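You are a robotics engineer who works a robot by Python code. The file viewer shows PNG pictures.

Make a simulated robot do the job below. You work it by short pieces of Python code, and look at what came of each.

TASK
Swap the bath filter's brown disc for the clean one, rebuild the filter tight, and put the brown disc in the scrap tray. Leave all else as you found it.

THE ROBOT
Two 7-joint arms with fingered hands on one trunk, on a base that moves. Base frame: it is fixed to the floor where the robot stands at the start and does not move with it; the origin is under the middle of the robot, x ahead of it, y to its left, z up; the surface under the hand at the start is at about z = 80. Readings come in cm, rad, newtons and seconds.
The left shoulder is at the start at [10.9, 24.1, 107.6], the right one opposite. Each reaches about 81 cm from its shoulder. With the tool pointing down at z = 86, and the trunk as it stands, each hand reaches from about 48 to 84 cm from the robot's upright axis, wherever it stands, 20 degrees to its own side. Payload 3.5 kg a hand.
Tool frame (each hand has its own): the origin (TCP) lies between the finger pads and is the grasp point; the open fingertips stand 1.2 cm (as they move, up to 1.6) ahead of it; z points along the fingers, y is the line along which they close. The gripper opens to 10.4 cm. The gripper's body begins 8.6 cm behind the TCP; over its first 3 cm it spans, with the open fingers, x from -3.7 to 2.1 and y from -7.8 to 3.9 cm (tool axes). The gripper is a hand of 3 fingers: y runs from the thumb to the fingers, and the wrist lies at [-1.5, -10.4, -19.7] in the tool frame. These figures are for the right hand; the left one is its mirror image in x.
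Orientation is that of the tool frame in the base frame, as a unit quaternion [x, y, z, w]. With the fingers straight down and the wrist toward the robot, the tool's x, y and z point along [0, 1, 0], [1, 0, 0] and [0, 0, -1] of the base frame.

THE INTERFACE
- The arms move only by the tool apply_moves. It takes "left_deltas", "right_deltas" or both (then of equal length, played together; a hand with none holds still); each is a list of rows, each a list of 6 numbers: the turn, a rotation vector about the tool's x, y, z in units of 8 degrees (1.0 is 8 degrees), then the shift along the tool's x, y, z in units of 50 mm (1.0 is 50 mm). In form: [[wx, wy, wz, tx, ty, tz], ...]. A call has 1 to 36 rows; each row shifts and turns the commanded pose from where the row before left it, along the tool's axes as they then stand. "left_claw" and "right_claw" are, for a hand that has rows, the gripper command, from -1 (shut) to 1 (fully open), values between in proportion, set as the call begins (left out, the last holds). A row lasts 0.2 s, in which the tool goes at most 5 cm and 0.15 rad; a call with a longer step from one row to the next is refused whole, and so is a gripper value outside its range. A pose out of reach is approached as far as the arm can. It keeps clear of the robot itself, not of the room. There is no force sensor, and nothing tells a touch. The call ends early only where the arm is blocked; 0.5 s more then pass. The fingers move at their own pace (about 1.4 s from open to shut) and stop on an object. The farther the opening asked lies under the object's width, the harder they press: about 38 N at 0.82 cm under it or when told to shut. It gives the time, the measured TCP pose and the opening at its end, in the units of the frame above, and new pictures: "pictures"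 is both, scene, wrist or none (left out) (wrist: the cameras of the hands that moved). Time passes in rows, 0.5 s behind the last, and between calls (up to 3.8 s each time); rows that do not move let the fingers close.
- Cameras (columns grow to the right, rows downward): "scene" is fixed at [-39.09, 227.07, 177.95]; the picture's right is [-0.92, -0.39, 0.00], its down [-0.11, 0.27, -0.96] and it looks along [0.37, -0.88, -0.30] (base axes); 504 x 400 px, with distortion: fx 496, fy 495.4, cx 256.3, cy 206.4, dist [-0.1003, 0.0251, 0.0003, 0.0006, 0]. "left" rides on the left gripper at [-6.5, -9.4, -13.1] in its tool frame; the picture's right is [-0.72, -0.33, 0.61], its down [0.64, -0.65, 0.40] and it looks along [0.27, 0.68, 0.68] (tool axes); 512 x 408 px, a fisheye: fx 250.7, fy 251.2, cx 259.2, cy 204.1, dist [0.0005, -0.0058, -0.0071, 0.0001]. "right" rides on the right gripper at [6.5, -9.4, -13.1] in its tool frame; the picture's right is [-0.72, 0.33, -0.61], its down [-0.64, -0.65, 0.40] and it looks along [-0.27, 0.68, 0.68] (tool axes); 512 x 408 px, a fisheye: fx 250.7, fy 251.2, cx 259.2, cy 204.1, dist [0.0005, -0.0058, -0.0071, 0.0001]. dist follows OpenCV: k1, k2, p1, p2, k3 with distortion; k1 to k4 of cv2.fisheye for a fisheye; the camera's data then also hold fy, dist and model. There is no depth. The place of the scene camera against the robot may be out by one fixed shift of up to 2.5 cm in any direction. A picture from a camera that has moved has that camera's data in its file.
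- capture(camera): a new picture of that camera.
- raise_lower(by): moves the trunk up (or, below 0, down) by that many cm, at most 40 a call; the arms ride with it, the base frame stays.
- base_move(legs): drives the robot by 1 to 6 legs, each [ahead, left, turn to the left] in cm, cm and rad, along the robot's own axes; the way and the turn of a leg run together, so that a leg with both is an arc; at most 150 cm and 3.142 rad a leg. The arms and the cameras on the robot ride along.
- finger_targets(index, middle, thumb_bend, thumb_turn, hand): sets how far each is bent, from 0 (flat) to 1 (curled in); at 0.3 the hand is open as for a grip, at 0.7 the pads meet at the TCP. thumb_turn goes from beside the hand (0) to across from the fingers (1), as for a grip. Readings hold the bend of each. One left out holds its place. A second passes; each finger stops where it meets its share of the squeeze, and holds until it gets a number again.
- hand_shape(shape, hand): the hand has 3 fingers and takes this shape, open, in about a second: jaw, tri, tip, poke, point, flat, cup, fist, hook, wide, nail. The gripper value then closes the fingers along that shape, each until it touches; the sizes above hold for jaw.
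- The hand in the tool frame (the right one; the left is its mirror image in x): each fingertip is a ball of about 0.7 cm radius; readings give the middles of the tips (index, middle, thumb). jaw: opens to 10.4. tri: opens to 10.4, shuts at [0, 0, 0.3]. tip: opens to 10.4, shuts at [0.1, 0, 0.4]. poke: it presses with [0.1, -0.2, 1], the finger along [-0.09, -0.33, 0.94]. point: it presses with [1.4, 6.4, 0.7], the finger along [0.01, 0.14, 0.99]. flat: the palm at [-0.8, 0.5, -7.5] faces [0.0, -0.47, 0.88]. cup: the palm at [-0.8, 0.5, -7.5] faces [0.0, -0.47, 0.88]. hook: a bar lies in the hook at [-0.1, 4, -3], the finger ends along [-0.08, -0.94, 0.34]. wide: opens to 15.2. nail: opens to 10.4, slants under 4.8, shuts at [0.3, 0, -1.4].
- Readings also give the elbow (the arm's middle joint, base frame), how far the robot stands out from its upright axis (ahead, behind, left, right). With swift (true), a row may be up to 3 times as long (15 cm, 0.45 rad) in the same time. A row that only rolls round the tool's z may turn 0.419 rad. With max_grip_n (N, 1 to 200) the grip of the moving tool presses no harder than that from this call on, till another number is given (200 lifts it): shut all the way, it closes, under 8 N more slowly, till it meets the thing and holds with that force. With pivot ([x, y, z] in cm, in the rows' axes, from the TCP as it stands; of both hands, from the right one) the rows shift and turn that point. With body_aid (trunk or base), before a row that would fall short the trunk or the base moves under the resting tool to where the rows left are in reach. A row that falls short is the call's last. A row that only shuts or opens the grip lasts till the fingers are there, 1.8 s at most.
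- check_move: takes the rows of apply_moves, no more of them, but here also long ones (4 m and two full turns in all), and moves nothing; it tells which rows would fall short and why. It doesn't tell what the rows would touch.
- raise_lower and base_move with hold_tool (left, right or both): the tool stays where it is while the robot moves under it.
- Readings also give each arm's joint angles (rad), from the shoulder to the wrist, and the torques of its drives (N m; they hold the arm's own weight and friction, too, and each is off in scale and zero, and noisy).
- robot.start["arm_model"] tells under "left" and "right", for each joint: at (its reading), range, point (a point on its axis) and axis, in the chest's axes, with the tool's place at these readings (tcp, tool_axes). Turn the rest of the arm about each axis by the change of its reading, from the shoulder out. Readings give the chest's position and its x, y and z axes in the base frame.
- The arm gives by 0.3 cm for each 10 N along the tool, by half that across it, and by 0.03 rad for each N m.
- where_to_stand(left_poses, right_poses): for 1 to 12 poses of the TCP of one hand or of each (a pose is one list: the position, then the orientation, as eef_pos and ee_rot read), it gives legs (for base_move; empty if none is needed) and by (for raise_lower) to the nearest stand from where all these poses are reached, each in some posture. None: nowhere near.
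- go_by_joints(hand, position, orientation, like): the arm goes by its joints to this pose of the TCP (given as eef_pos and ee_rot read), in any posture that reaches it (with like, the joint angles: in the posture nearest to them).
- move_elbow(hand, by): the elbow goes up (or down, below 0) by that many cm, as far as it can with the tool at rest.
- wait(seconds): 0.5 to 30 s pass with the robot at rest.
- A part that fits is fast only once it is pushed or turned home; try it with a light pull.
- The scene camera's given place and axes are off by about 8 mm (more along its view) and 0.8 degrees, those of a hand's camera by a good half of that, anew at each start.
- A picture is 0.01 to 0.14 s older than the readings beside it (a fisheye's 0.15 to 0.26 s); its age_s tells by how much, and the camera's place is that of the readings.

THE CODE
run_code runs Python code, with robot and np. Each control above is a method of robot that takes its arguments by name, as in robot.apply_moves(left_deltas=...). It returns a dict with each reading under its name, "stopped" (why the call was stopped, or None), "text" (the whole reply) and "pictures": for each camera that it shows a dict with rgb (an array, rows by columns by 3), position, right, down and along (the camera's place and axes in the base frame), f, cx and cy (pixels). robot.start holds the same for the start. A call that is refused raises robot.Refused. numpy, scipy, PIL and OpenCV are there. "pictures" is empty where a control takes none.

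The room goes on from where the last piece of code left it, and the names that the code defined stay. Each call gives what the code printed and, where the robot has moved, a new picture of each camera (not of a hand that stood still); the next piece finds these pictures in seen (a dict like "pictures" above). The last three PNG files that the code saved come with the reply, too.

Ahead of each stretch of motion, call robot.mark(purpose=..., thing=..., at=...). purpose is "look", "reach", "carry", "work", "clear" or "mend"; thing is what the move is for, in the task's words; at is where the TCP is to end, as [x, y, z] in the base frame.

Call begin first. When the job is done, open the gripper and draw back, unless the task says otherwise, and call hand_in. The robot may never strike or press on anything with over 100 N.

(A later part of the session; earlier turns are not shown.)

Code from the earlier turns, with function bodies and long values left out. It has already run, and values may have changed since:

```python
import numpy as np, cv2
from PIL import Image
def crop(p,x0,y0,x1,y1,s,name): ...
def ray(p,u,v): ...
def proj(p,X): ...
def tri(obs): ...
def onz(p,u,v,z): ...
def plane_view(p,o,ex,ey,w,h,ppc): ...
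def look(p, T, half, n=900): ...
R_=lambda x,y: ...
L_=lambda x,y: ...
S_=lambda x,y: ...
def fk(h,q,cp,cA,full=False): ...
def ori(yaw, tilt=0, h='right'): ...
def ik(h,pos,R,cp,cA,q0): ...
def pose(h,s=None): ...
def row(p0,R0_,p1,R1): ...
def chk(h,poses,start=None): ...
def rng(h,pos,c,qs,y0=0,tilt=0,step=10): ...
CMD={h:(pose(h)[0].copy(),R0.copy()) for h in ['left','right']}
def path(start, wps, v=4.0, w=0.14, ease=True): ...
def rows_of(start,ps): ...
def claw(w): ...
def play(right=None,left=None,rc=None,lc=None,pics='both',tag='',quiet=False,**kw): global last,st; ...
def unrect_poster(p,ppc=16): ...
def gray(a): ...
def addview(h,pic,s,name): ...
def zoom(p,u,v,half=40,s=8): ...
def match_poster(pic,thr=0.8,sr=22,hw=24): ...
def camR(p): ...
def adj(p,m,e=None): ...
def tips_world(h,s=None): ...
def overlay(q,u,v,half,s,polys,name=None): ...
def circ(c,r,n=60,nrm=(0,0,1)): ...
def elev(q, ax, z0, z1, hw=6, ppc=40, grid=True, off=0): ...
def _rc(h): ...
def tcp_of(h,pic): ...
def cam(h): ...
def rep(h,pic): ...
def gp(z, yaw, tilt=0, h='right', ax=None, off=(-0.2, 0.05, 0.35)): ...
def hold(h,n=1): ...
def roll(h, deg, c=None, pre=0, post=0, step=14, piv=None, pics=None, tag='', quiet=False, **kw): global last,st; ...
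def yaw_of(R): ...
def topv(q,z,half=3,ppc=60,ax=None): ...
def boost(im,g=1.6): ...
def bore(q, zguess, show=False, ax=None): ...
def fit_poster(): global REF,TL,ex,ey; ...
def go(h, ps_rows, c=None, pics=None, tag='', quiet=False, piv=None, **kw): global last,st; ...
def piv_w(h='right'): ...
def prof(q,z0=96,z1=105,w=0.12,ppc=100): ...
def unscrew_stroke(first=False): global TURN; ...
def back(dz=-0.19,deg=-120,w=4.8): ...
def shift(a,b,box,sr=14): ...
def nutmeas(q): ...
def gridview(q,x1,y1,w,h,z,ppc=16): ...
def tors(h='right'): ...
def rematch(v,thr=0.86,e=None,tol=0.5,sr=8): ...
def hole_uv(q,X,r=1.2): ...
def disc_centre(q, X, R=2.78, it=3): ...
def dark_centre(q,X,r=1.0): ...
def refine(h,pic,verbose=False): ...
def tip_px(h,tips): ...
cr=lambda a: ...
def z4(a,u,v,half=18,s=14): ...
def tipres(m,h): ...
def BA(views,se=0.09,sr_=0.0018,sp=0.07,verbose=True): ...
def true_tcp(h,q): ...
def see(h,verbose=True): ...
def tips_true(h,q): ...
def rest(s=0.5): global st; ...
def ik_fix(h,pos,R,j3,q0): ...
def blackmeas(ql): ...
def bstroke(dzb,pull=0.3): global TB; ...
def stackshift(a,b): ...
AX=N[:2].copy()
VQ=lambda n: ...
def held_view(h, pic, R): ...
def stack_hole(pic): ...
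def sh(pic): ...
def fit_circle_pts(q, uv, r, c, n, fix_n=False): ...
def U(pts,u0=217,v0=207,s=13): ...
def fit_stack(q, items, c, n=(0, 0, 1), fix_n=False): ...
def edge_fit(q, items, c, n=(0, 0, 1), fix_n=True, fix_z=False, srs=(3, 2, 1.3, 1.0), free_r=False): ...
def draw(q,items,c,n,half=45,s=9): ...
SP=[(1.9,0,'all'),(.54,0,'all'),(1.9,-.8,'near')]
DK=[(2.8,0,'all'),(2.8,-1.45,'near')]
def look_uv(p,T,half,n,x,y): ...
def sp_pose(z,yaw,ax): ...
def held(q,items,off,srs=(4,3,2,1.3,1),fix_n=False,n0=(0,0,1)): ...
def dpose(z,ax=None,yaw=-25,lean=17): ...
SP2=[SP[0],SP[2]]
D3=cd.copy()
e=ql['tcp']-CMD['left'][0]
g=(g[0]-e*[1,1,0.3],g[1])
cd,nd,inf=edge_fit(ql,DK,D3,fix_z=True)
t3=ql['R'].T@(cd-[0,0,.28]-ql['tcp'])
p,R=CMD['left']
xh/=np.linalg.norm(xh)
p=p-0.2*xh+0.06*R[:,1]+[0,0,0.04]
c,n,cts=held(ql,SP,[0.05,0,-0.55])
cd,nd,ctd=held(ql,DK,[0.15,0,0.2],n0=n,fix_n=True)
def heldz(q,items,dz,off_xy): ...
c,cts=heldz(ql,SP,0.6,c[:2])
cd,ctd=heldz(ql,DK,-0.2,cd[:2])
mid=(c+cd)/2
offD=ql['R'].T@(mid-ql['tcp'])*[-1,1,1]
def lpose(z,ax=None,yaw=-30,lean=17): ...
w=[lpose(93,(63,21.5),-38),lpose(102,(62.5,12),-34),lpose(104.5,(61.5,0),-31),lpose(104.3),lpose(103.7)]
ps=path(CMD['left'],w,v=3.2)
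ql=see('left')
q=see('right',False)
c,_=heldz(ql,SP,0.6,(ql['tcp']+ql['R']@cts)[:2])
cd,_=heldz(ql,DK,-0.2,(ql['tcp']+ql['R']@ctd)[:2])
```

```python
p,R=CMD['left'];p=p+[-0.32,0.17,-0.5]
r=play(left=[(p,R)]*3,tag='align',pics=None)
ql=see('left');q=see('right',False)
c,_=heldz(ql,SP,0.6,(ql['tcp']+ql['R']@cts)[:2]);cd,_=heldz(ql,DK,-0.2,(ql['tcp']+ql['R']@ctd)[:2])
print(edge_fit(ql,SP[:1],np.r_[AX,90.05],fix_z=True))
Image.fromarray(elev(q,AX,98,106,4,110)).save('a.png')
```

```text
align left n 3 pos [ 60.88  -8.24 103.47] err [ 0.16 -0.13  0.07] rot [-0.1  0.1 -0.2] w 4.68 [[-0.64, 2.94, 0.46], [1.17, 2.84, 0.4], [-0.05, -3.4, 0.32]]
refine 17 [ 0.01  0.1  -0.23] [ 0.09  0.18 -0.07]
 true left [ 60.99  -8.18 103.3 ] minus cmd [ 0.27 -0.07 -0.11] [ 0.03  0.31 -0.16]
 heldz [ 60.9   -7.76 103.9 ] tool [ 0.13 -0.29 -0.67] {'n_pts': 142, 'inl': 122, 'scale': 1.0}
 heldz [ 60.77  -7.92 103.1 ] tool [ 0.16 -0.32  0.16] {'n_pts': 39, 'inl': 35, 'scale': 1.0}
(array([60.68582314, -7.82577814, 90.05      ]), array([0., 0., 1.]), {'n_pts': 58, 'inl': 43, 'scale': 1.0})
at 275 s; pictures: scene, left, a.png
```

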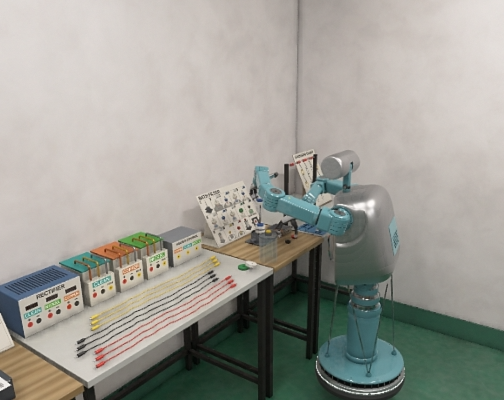

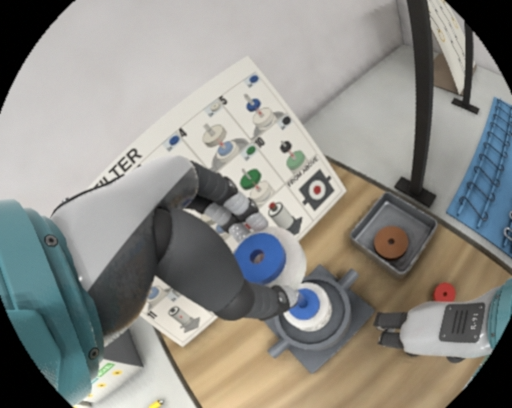

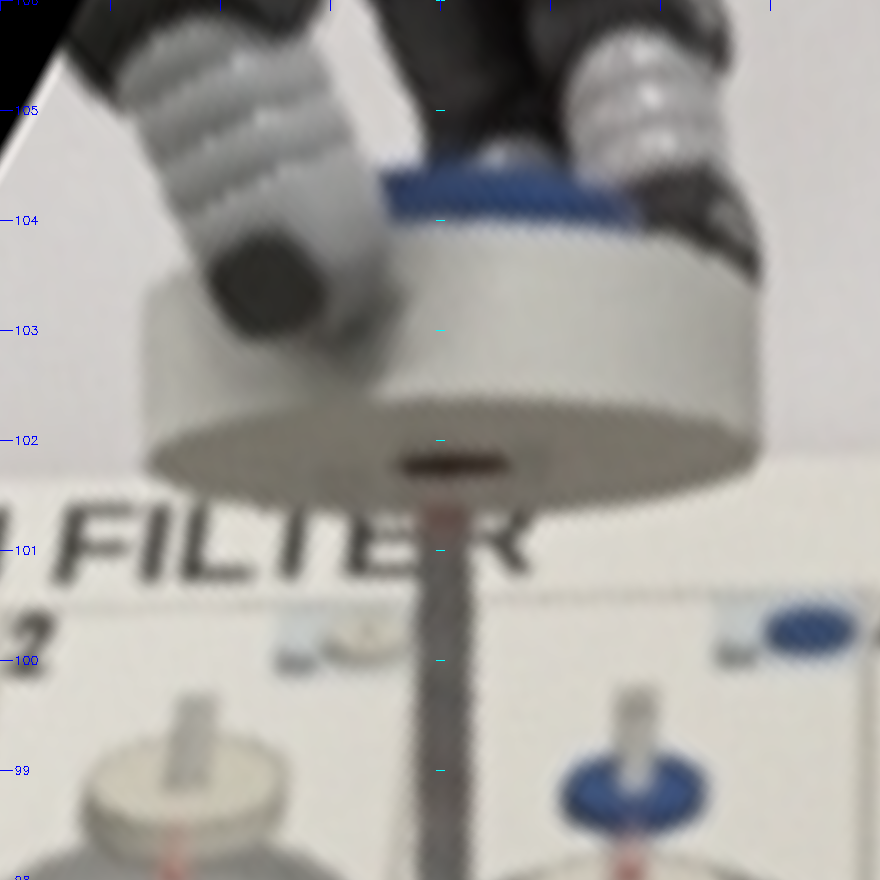

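```python
p,R=CMD['left'];p=p+[-0.1,0.0,0]
r=play(left=[(p-[0,0,d],R) for d in(0.4,0.8,1.2,1.7,2.2,2.7,3.3,3.9,4.3,4.3,4.3)],tag='thread',pics='both');print(tors('left'))
ql=see('left');q=see('right',False)
c,c_t=heldz(ql,SP[:1],0.6,(ql['tcp']+ql['R']@cts)[:2]);cd,_=heldz(ql,DK,-0.2,(ql['tcp']+ql['R']@ctd)[:2])
print(edge_fit(ql,SP[:1],np.r_[AX,90.05],fix_z=True))
Image.fromarray(np.hstack([elev(q,AX,95,103,4,100),cv2.resize(zoom(ql,262,255,50,8),(800,800))])).save('a.png')
```

```text
thread left n 11 pos [60.77 -8.   98.98] err [ 0.15  0.11 -0.12] rot [-0.1  0.1 -0.2] w 4.61 [[-0.64, 2.94, 0.46], [1.12, 2.99, 0.41], [-0.05, -3.38, 0.28]]
[13.07, -0.7, 5.94, -0.95, 0.31, 0.35, 0.11]
refine 21 [-0.19  0.01  0.12] [-0.02  0.11 -0.05]
 true left [60.71 -8.11 99.19] minus cmd [ 0.09 -0.    0.09] [ 0.02  0.17 -0.18]
 heldz [60.61 -7.69 99.79] tool [ 0.13 -0.3  -0.67] {'n_pts': 44, 'inl': 34, 'scale': 1.0}
 heldz [60.54 -7.87 98.99] tool [ 0.18 -0.26  0.16] {'n_pts': 44, 'inl': 41, 'scale': 1.0}
(array([60.64693779, -7.78440186, 90.05      ]), array([0., 0., 1.]), {'n_pts': 50, 'inl': 42, 'scale': 1.0})
at 277 s; pictures: scene, left, a.png
```

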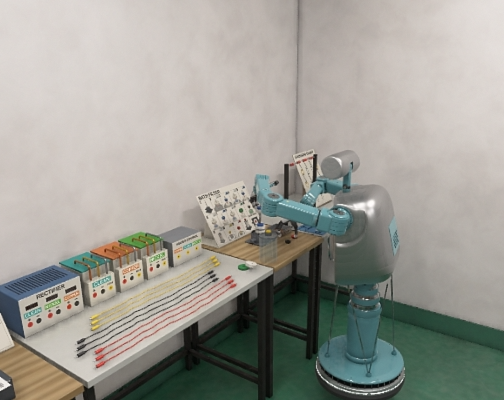

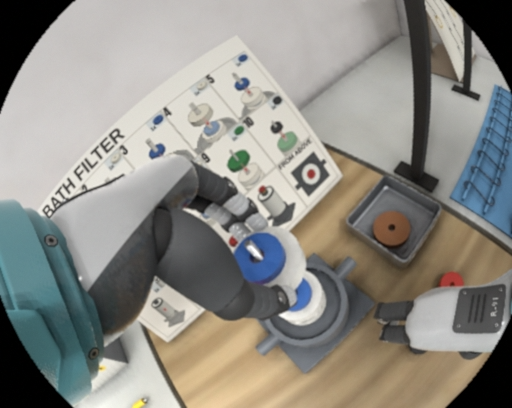

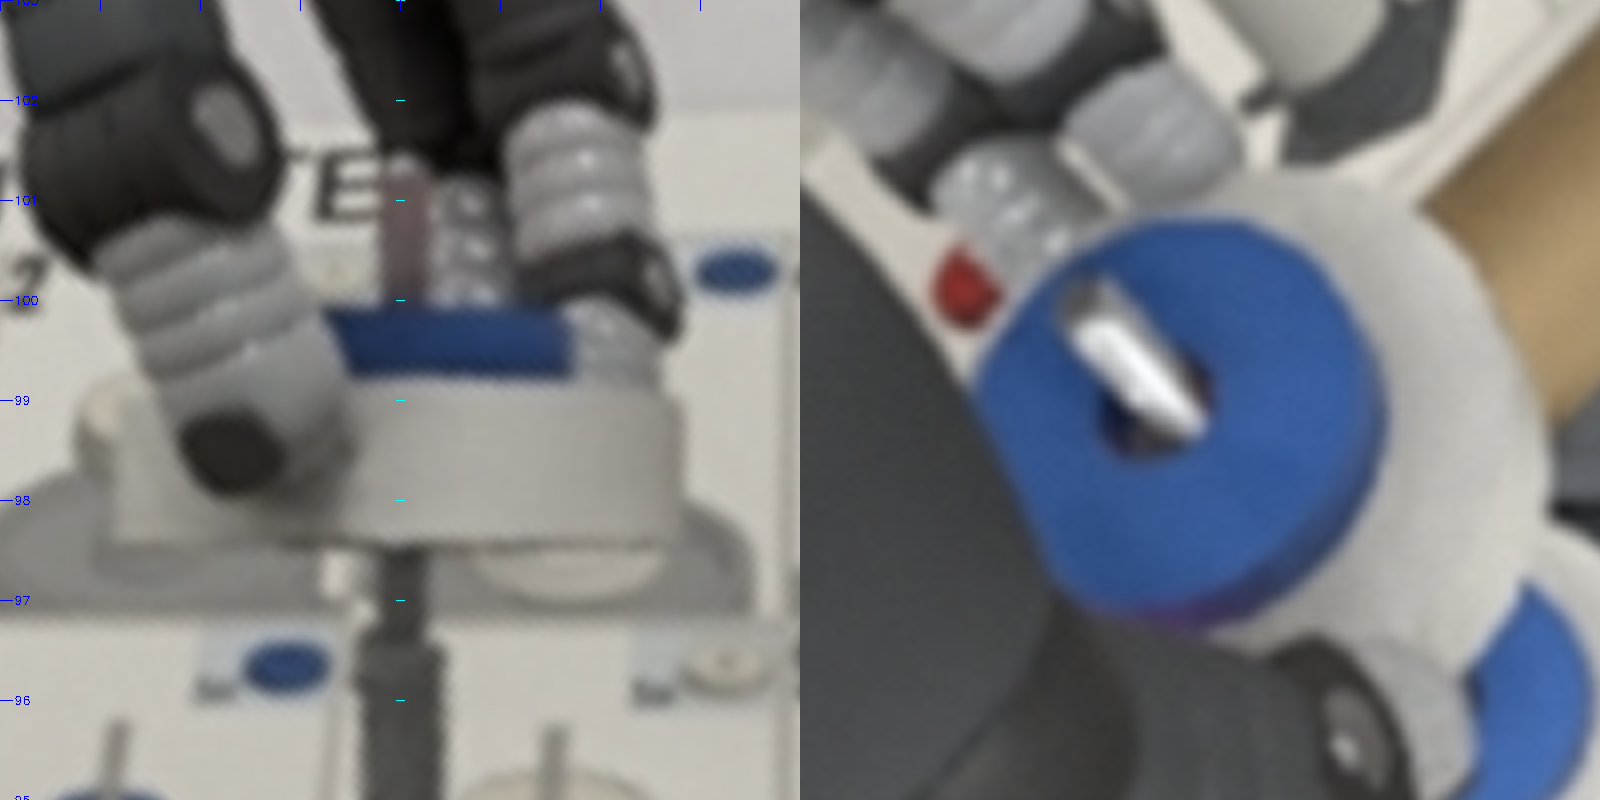

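```python
p,R=CMD['left'];p=p+[0.1,0.03,0];u=np.array([0.55,0.83,0])
r=play(left=[(p+0.3*u,R),(p+0.3*u,R),(p-[0,0,0.3],R),(p-[0,0,0.65],R),(p-[0,0,0.65],R),(p-[0,0,0.65],R)],tag='nudge',pics=None);print(tors('left'))
ql=see('left');q=see('right',False)
c,c_t=heldz(ql,SP2,0.6,(ql['tcp']+ql['R']@cts)[:2]);cd,_=heldz(ql,DK,-0.2,(ql['tcp']+ql['R']@ctd)[:2])
print(edge_fit(ql,SP[:1],np.r_[AX,90.05],fix_z=True))
Image.fromarray(np.hstack([elev(q,AX,94,102,4,100),cv2.resize(zoom(ql,262,255,50,8),(800,800))])).save('a.png')
```

```text
nudge left n 6 pos [60.63 -8.24 98.26] err [-0.09 -0.16 -0.19] rot [-0.1  0.2 -0.2] w 4.58 [[-0.64, 2.94, 0.46], [1.12, 2.99, 0.41], [-0.15, -3.38, 0.3]]
[13.08, -0.23, 5.84, -0.76, 0.28, 0.46, 0.11]
refine 22 [-0.03 -0.01  0.06] [ 0.04  0.09 -0.11]
 true left [60.7  -8.12 98.38] minus cmd [-0.02 -0.05 -0.07] [ 0.06  0.22 -0.12]
 heldz [60.69 -7.82 98.98] tool [ 0.06 -0.17 -0.65] {'n_pts': 75, 'inl': 59, 'scale': 1.0}
 heldz [60.53 -7.87 98.18] tool [ 0.19 -0.27  0.15] {'n_pts': 44, 'inl': 35, 'scale': 1.0}
(array([60.63630302, -7.75643323, 90.05      ]), array([0., 0., 1.]), {'n_pts': 38, 'inl': 32, 'scale': 1.0})
at 278 s; pictures: scene, left, a.png
```

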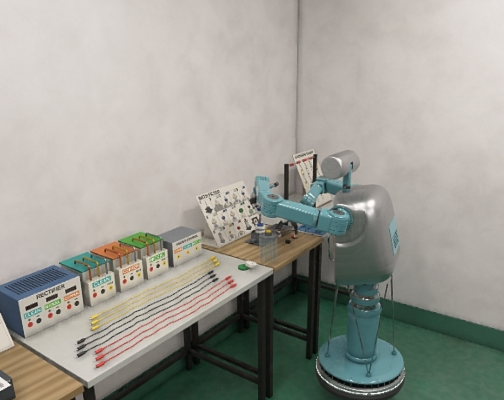

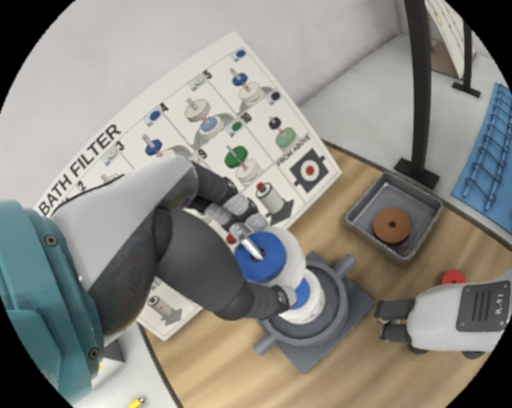

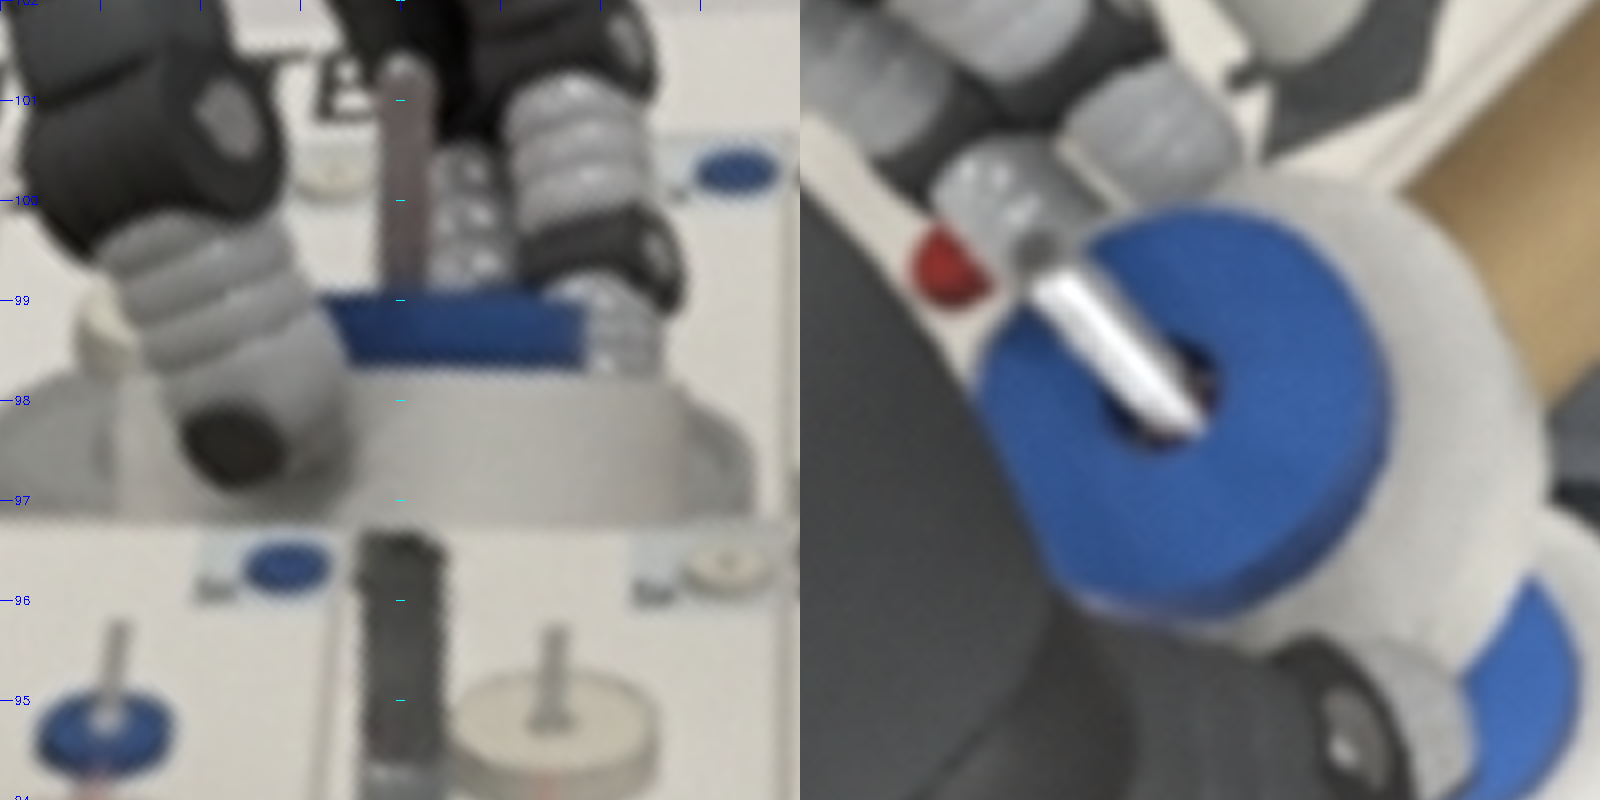

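```python
import inspect
qr=see('right');ql=see('left')
Image.fromarray(boost(elev(qr,AX,86,104,hw=7,ppc=50),1.3)).save('a.png')
u=proj(ql,np.r_[AX,98.5])
Image.fromarray(ql['rgb']).resize((1024,816),Image.LANCZOS).save('b.png')
print(type(zoom(ql,int(u[0]),int(u[1]),60,7)))
z=zoom(ql,int(u[0]),int(u[1]),60,7)
(z if isinstance(z,Image.Image) else Image.fromarray(z)).save('c.png')
```

```text
refine 24 [-0.02 -0.04  0.04] [ 0.16 -0.01  0.08]
 true right [ 46.13 -10.91  84.49] minus cmd [ 0.13  0.09 -0.26] [ 0.14  0.02 -0.13]
refine 22 [-0.03 -0.01  0.05] [ 0.04  0.09 -0.11]
 true left [60.7  -8.13 98.38] minus cmd [-0.02 -0.05 -0.07] [ 0.06  0.22 -0.12]
<class 'numpy.ndarray'>
at 278 s; pictures: a.png, b.png, c.png
```

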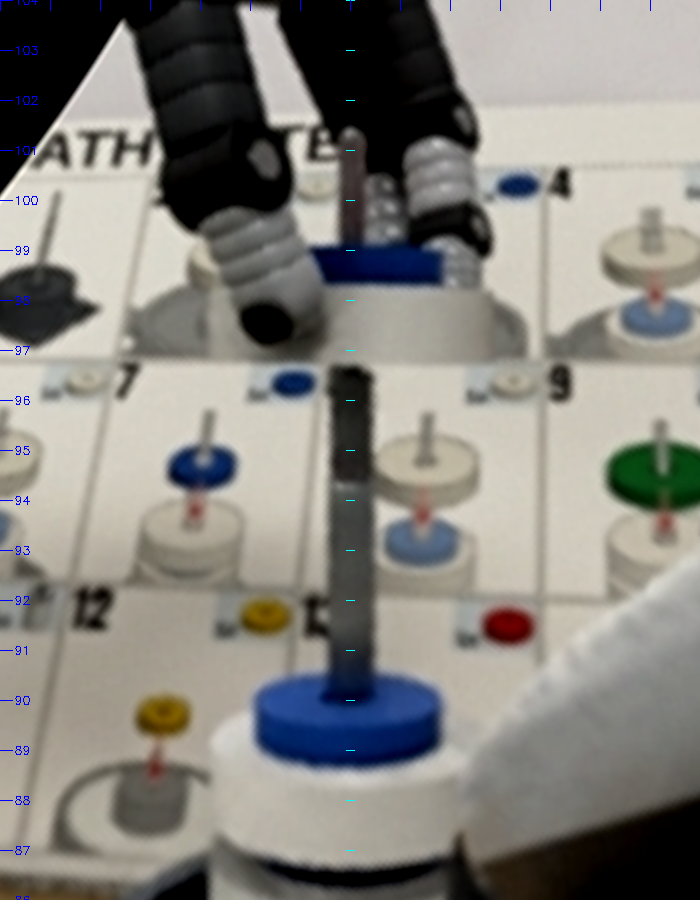

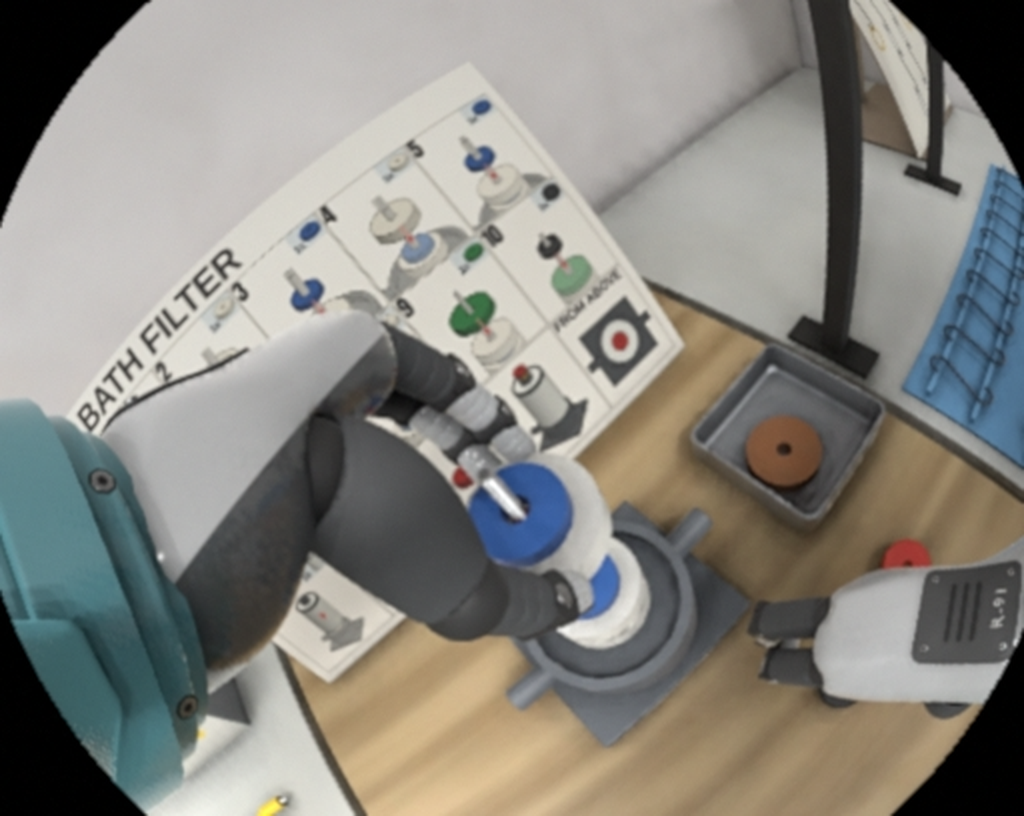

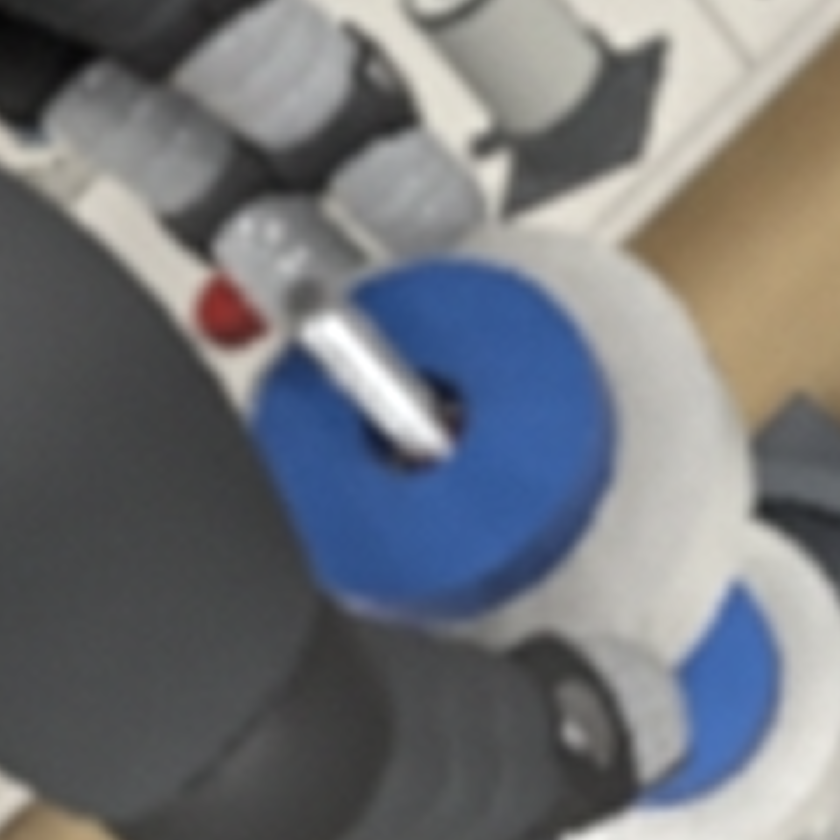

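```python
robot.mark(purpose='carry',thing='white disc with its spacer, down the rod',at=[60.75,-8.05,91.7])
p,R=CMD['left']
t_before=tors('left')
ps=[(p+[0.05,0.04,-0.1],R)]+[(p+[0.05,0.04,-dz],R) for dz in (0.3,0.55,0.85,1.2)]
ps+= [ps[-1]]*2
play(left=ps,pics=None,tag='d3 step')
print(t_before,tors('left'))
qr=see('right');ql=see('left')
Image.fromarray(boost(elev(qr,AX,86,104,hw=7,ppc=50),1.3)).save('a.png')
u=proj(ql,np.r_[AX,97.5])
Image.fromarray(zoom(ql,int(u[0]),int(u[1]),60,7)).save('c.png')
```

```text
d3 step left n 7 pos [60.83 -8.28 97.88] err [ 0.06 -0.24  0.63] rot [-0.5 -0.2 -0.1] w 4.7 [[-0.64, 2.94, 0.46], [1.09, 2.84, 0.36], [-0.17, -3.53, 0.31]]
[13.08, -0.23, 5.84, -0.76, 0.28, 0.46, 0.11] [8.13, -1.21, 1.25, -0.89, -0.12, -0.54, -0.09]
refine 23 [-0.03  0.02  0.01] [0.01 0.06 0.15]
 true right [ 46.06 -10.87  84.51] minus cmd [ 0.06  0.13 -0.24] [ 0.13 -0.07 -0.16]
refine 22 [-0.08  0.11  0.02] [ 0.09  0.12 -0.01]
 true left [60.82 -8.15 98.04] minus cmd [ 0.05 -0.12  0.79] [-0.34 -0.08 -0.18]
at 280 s; pictures: scene, left, a.png, c.png
```

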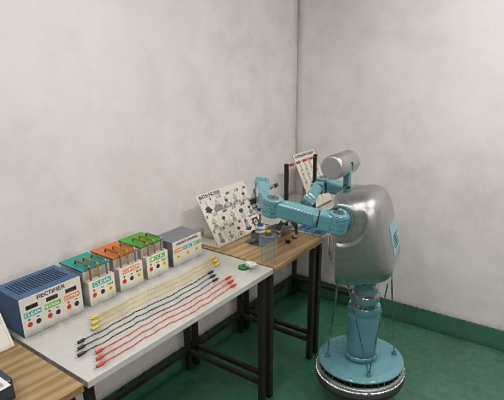

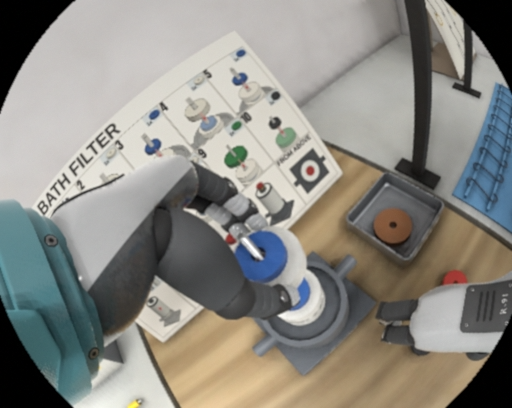

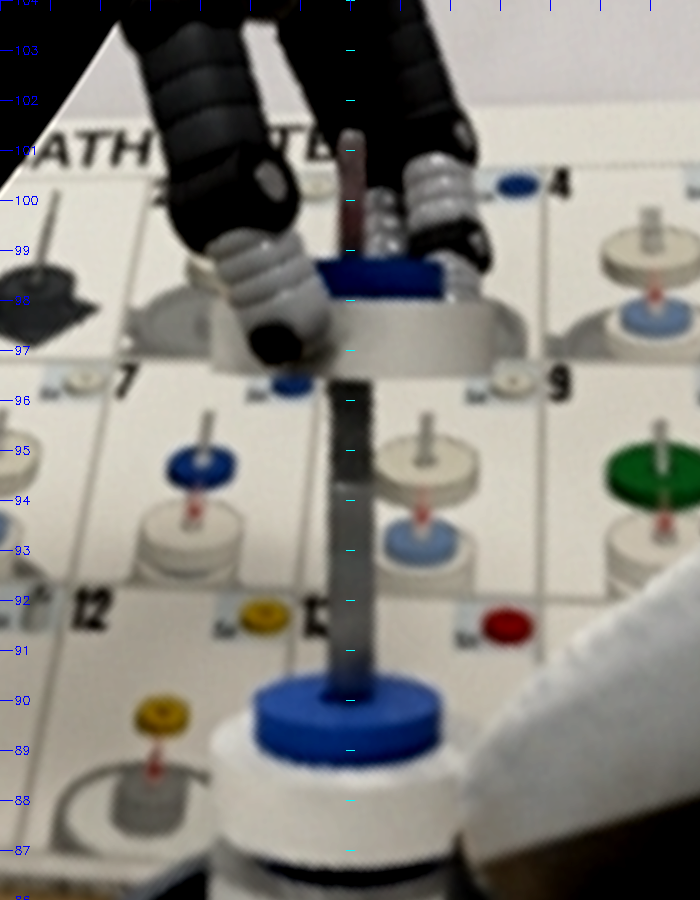

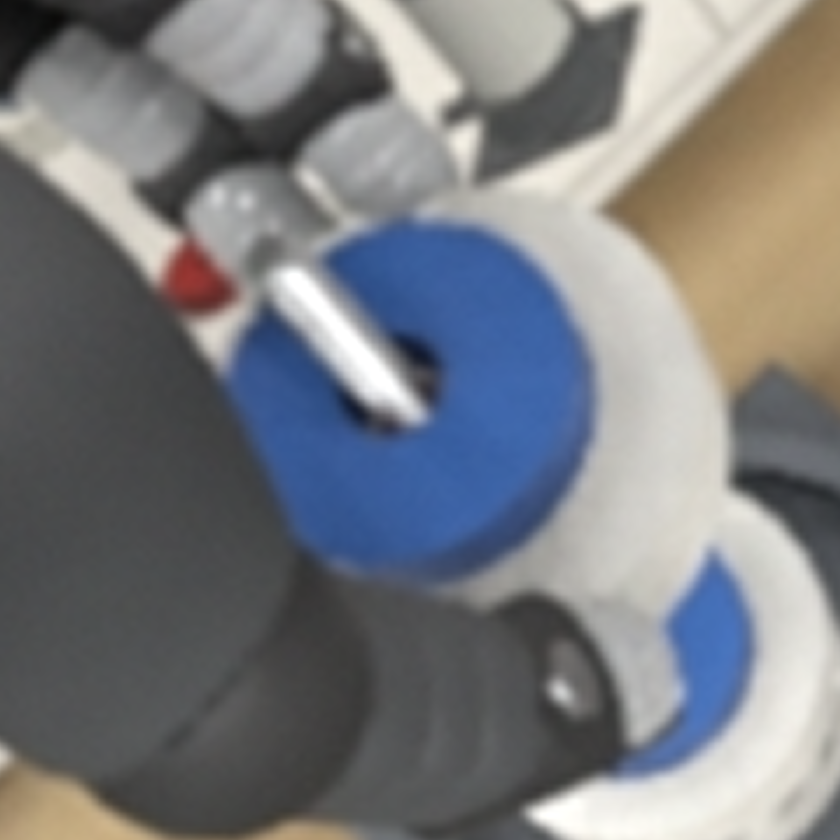

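```python
print(ql['position'],qr['position'])
cd,nd,inf=edge_fit(ql,[(2.8,0,'all')],np.r_[AX,98.0],fix_z=True);print('disc top',cd,inf)
cs_,ns_,inf=edge_fit(ql,SP2,np.r_[AX,98.8],fix_z=True);print('spacer top',cs_,inf)
c2,n2,inf=edge_fit(ql,[(1.9,0,'all')],np.r_[AX,90.05],fix_z=True);print('spacer2 top',c2,inf)
c3,n3,inf=edge_fit(ql,[(2.8,0,'all')],np.r_[AX,89.25],fix_z=True);print('clean top',c3,inf)
u=proj(ql,np.r_[AX,97.0])
curves=[(circ(cd,2.8,72,(0,0,1)),(255,0,0)),(circ(cs_,1.9,72,(0,0,1)),(255,255,0)),(circ(cs_,0.54,36,(0,0,1)),(255,255,0)),(circ(c2,1.9,72,(0,0,1)),(0,255,0)),(circ(c3,2.8,72,(0,0,1)),(0,255,0)),(circ(np.r_[AX,101.3],.275,24,(0,0,1)),(255,0,255)),(circ(np.r_[AX,98.8],.275,24,(0,0,1)),(255,0,255))]
im=overlay(ql,int(u[0]),int(u[1]),60,9,curves)
(im if isinstance(im,Image.Image) else Image.fromarray(im)).save('a.png')
Image.fromarray(boost(topv(ql,98.0,half=3.5,ppc=130),1.0)).save('b.png')
Image.fromarray(boost(elev(qr,AX,94,102,hw=4,ppc=120),1.3)).save('c.png')
```

```text
[ 51.14236975  -5.41626664 113.02945026] [35.67631345 -6.73027294 97.37306178]
disc top [60.68518488 -7.96465683 98.        ] {'n_pts': 17, 'inl': 14, 'scale': 1.0}
spacer top [60.63498815 -7.84227043 98.8       ] {'n_pts': 68, 'inl': 62, 'scale': 1.0}
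spacer2 top [60.6350065  -7.74825651 90.05      ] {'n_pts': 38, 'inl': 32, 'scale': 1.0}
clean top [60.80010194 -7.94522808 89.25      ] {'n_pts': 33, 'inl': 29, 'scale': 1.0}
at 280 s; pictures: a.png, b.png, c.png
```

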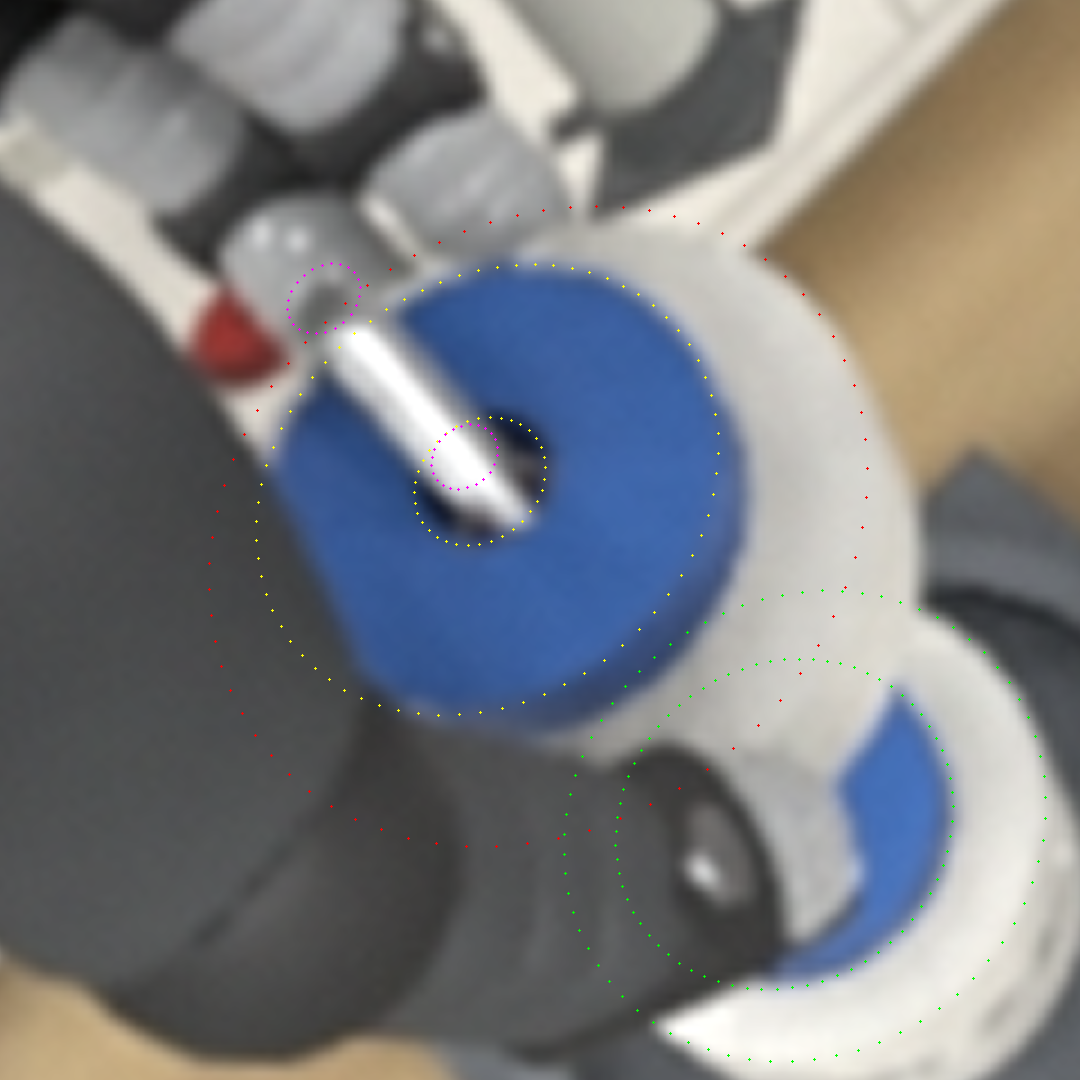

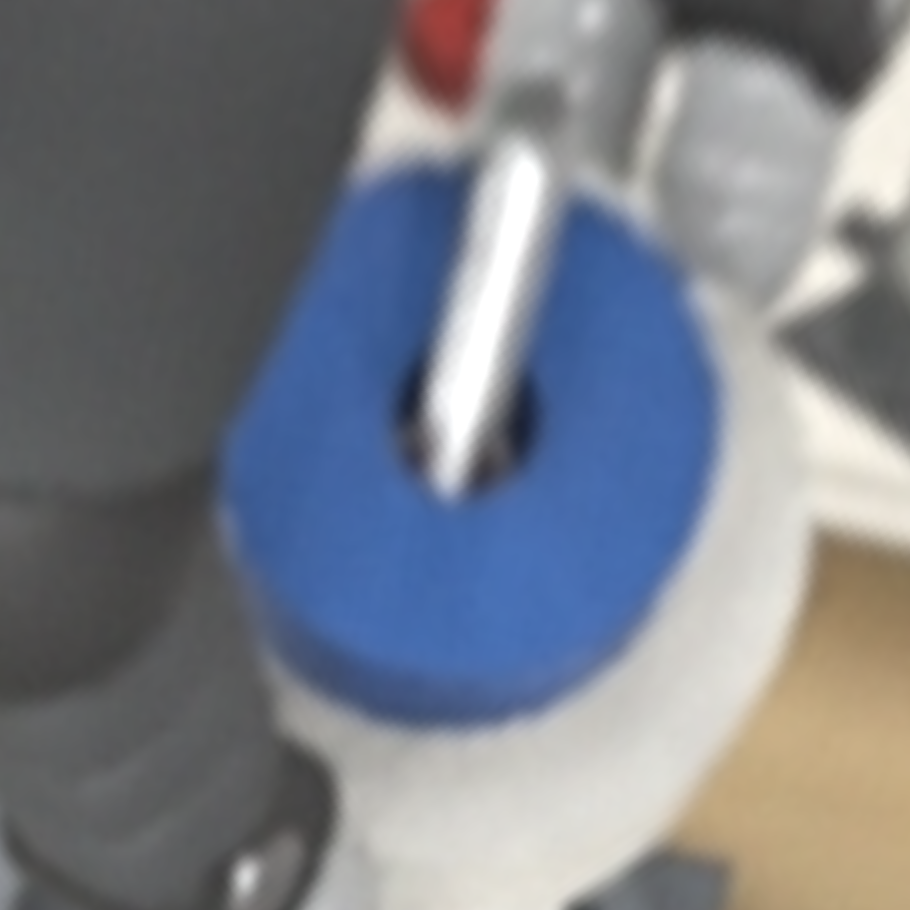

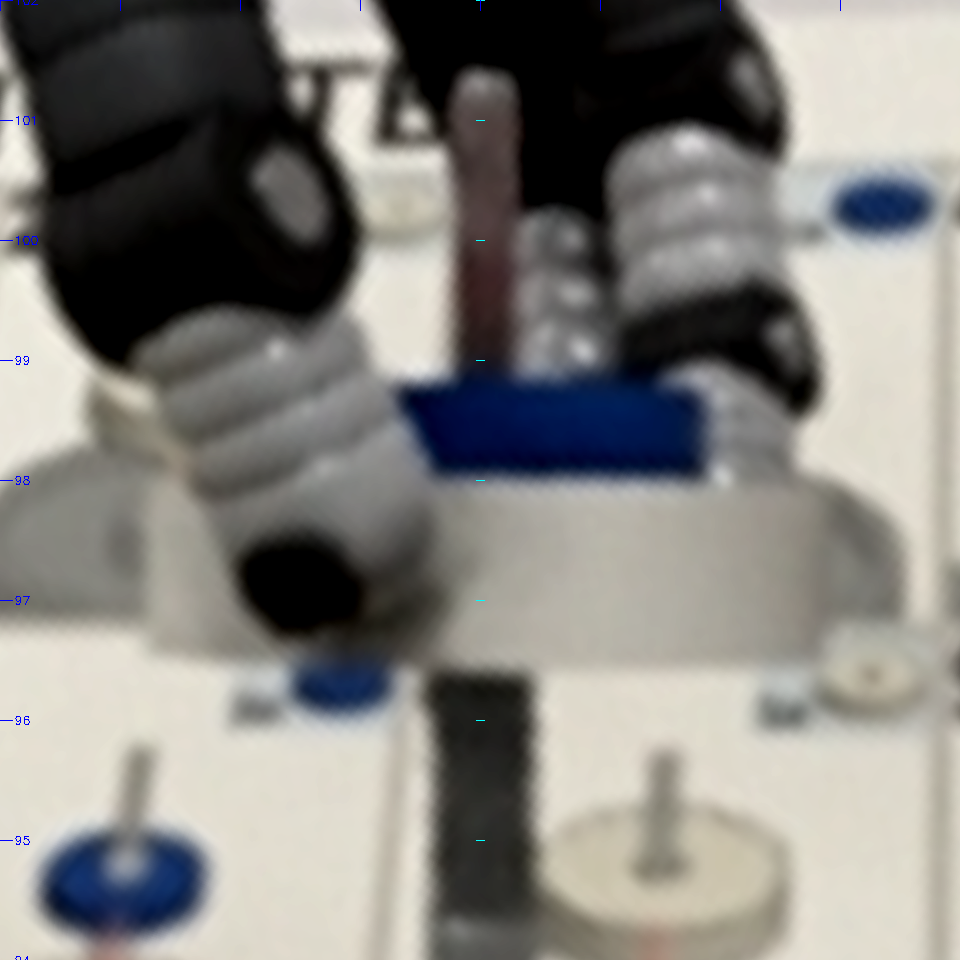

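```python
p,R=CMD['left']
ps=[(p+[0.0,0,0.55],R),(p+[0.08,0,0.7],R),(p+[0.16,0.0,0.65],R),(p+[0.18,0.0,0.45],R),(p+[0.18,0.0,0.25],R)]
ps+= [ps[-1]]*2
play(left=ps,pics=None,tag='d3 step2')
print(tors('left'))
qr=see('right');ql=see('left')
Image.fromarray(boost(elev(qr,AX,94,102,hw=4,ppc=100),1.3)).save('a.png')
Image.fromarray(boost(topv(ql,98.0,half=3.5,ppc=110),1.0)).save('b.png')
```

```text
d3 step2 left n 7 pos [61.   -8.16 97.95] err [ 0.05 -0.12  0.45] rot [-0.4  0.  -0.1] w 4.66 [[-0.61, 2.84, 0.38], [1.09, 2.84, 0.36], [0.03, -3.52, 0.3]]
[10.0, 0.05, 2.77, -1.58, -0.37, -0.28, -0.06]
refine 22 [-0.02  0.01  0.01] [0.01 0.06 0.15]
 true right [ 46.07 -10.89  84.53] minus cmd [ 0.07  0.11 -0.22] [ 0.13 -0.07 -0.16]
refine 22 [-0.15 -0.02 -0.07] [ 0.16  0.21 -0.1 ]
 true left [60.85 -8.11 98.05] minus cmd [-0.1  -0.07  0.55] [-0.2   0.09 -0.23]
at 281 s; pictures: scene, a.png, b.png
```

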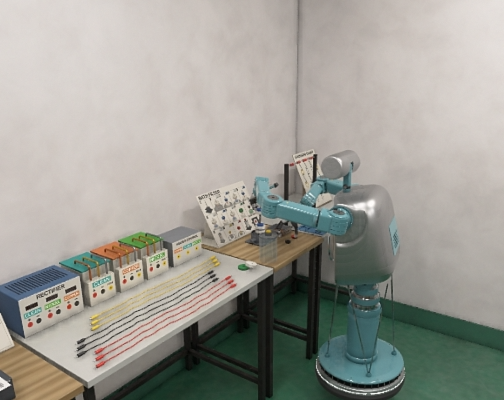

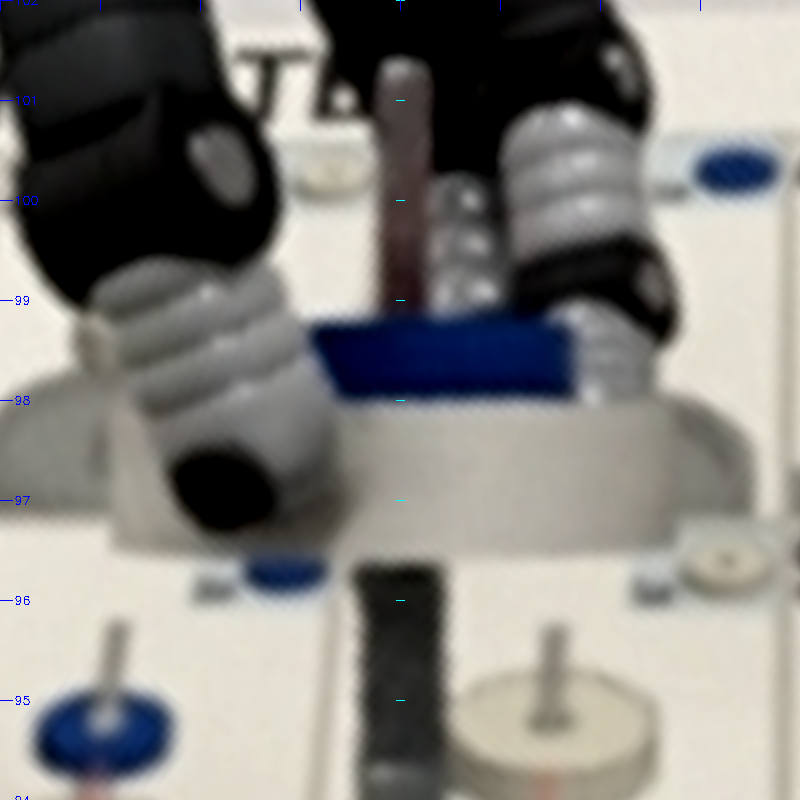

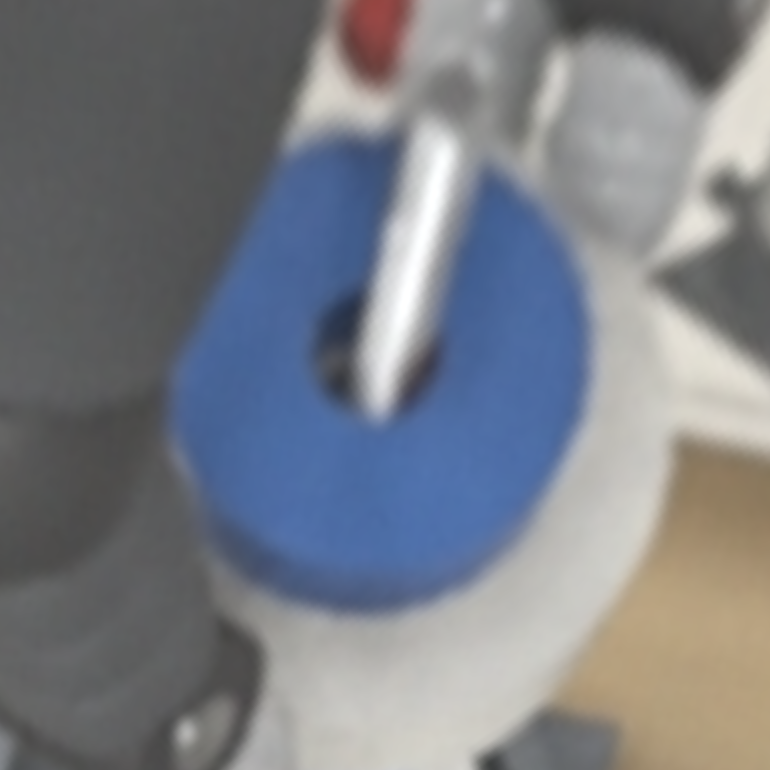

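```python
def stretch(im,lo,hi): return np.clip((im.astype(float)-lo)/(hi-lo)*255,0,255).astype(np.uint8)
# average several frames to cut noise
def avg(h,n=4):
    q=see(h,False);acc=q['rgb'].astype(float)
    for i in range(n-1): acc+=cam(h)['rgb']
    q=dict(q);q['rgb']=(acc/n).round().astype(np.uint8);return q
qa=avg('left');
im=topv(qa,98.0,half=4.5,ppc=110)
im=stretch(im,150,235).copy()
def px(X,z=98.0,q=qa,half=4.5,ppc=110):
    o=q['position'];X=np.atleast_2d(X);t=(z-o[2])/(X[:,2]-o[2]);Y=o+(X-o)*t[:,None]
    return np.c_[(AX[1]+half-Y[:,1])*ppc,(AX[0]+half-Y[:,0])*ppc]
rod=np.array([60.81,-7.85])
for zz,col in((98.0,(255,0,0)),(96.58,(0,255,0))):
    for u in px(circ(np.r_[rod,zz],2.8,90,(0,0,1))): cv2.circle(im,(int(u[0]),int(u[1])),1,col,-1)
Image.fromarray(im).save('a.png')
print(qa['position'])
```

```text
[ 51.2167619   -5.40771856 113.05399027]
at 281 s; pictures: a.png
```

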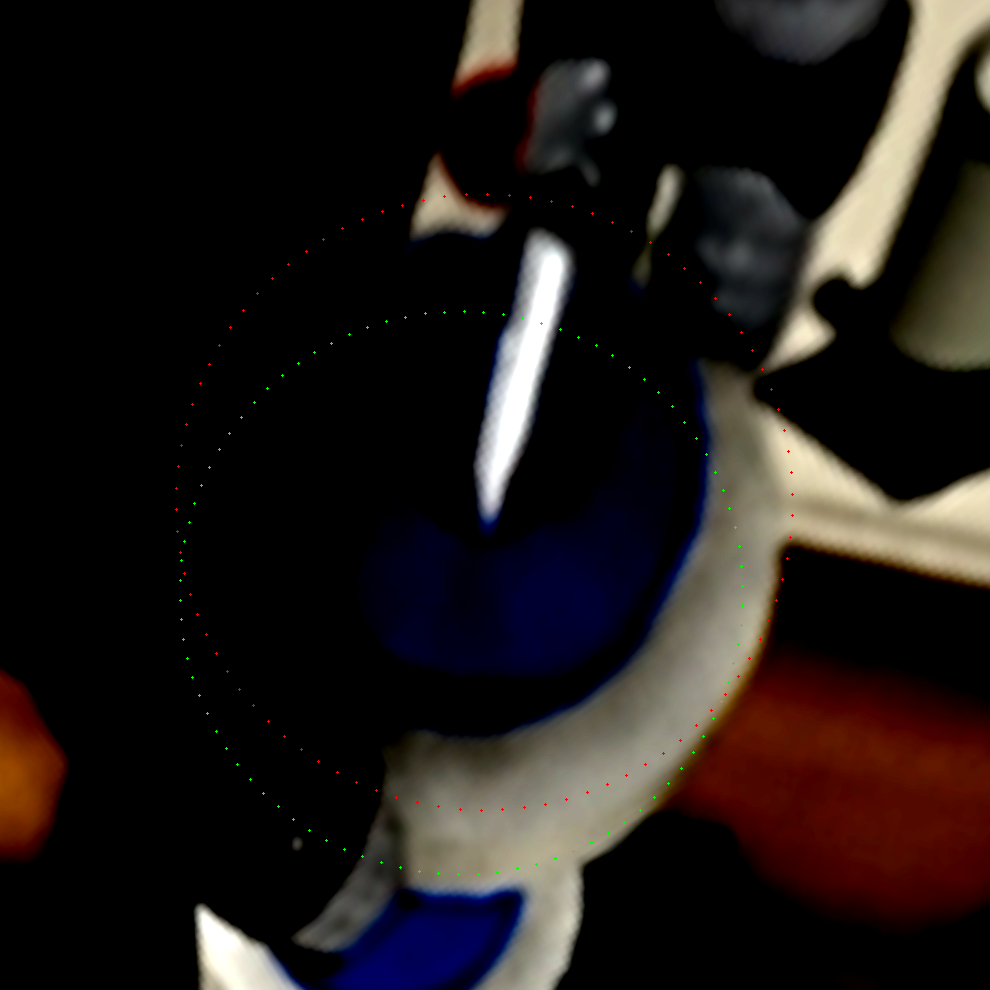

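```python
p,R=CMD['left']
ps=[(p+[0.0,0,0.5],R),(p+[0.08,-0.04,0.8],R),(p+[0.14,-0.07,0.8],R)]
ps+= [ps[-1]]*2
play(left=ps,pics=None,tag='d3 free')
print(tors('left'))
qr=see('right');qa=avg('left');print(qa['tcp'])
Image.fromarray(boost(elev(qr,AX,94,102,hw=4,ppc=100),1.3)).save('b.png')
def discview(qa,ztop,rod=(60.81,-7.85),lo=90,hi=235,r=2.8,th=1.42):
    im=stretch(topv(qa,ztop,half=4.5,ppc=110),lo,hi).copy()
    for zz,col,rr in((ztop,(255,0,0),r),(ztop-th,(0,255,0),r),(101.35,(255,0,255),.275),(ztop+.8,(255,255,0),.54),(ztop+.8,(255,255,0),1.9)):
        for u in px(circ(np.r_[rod,zz],rr,int(20+25*rr),(0,0,1)),ztop,qa): cv2.circle(im,(int(u[0]),int(u[1])),1,col,-1)
    return im
Image.fromarray(discview(qa,qa['tcp'][2]-0.07)).save('a.png')
```

```text
d3 free left n 5 pos [61.05 -8.2  98.39] err [-0.04 -0.09  0.09] rot [-0.   0.2 -0.2] w 4.62 [[-0.61, 2.84, 0.38], [1.09, 2.84, 0.36], [-0.03, -3.43, 0.36]]
[14.18, 0.54, 6.32, -1.56, -0.17, 0.81, 0.11]
refine 22 [ 0.04 -0.04  0.02] [0.13 0.04 0.08]
 true right [ 46.11 -10.9   84.52] minus cmd [ 0.11  0.1  -0.23] [ 0.14 -0.01 -0.13]
[61.03482297 -8.14605331 98.32116517]
at 283 s; pictures: scene, b.png, a.png
```

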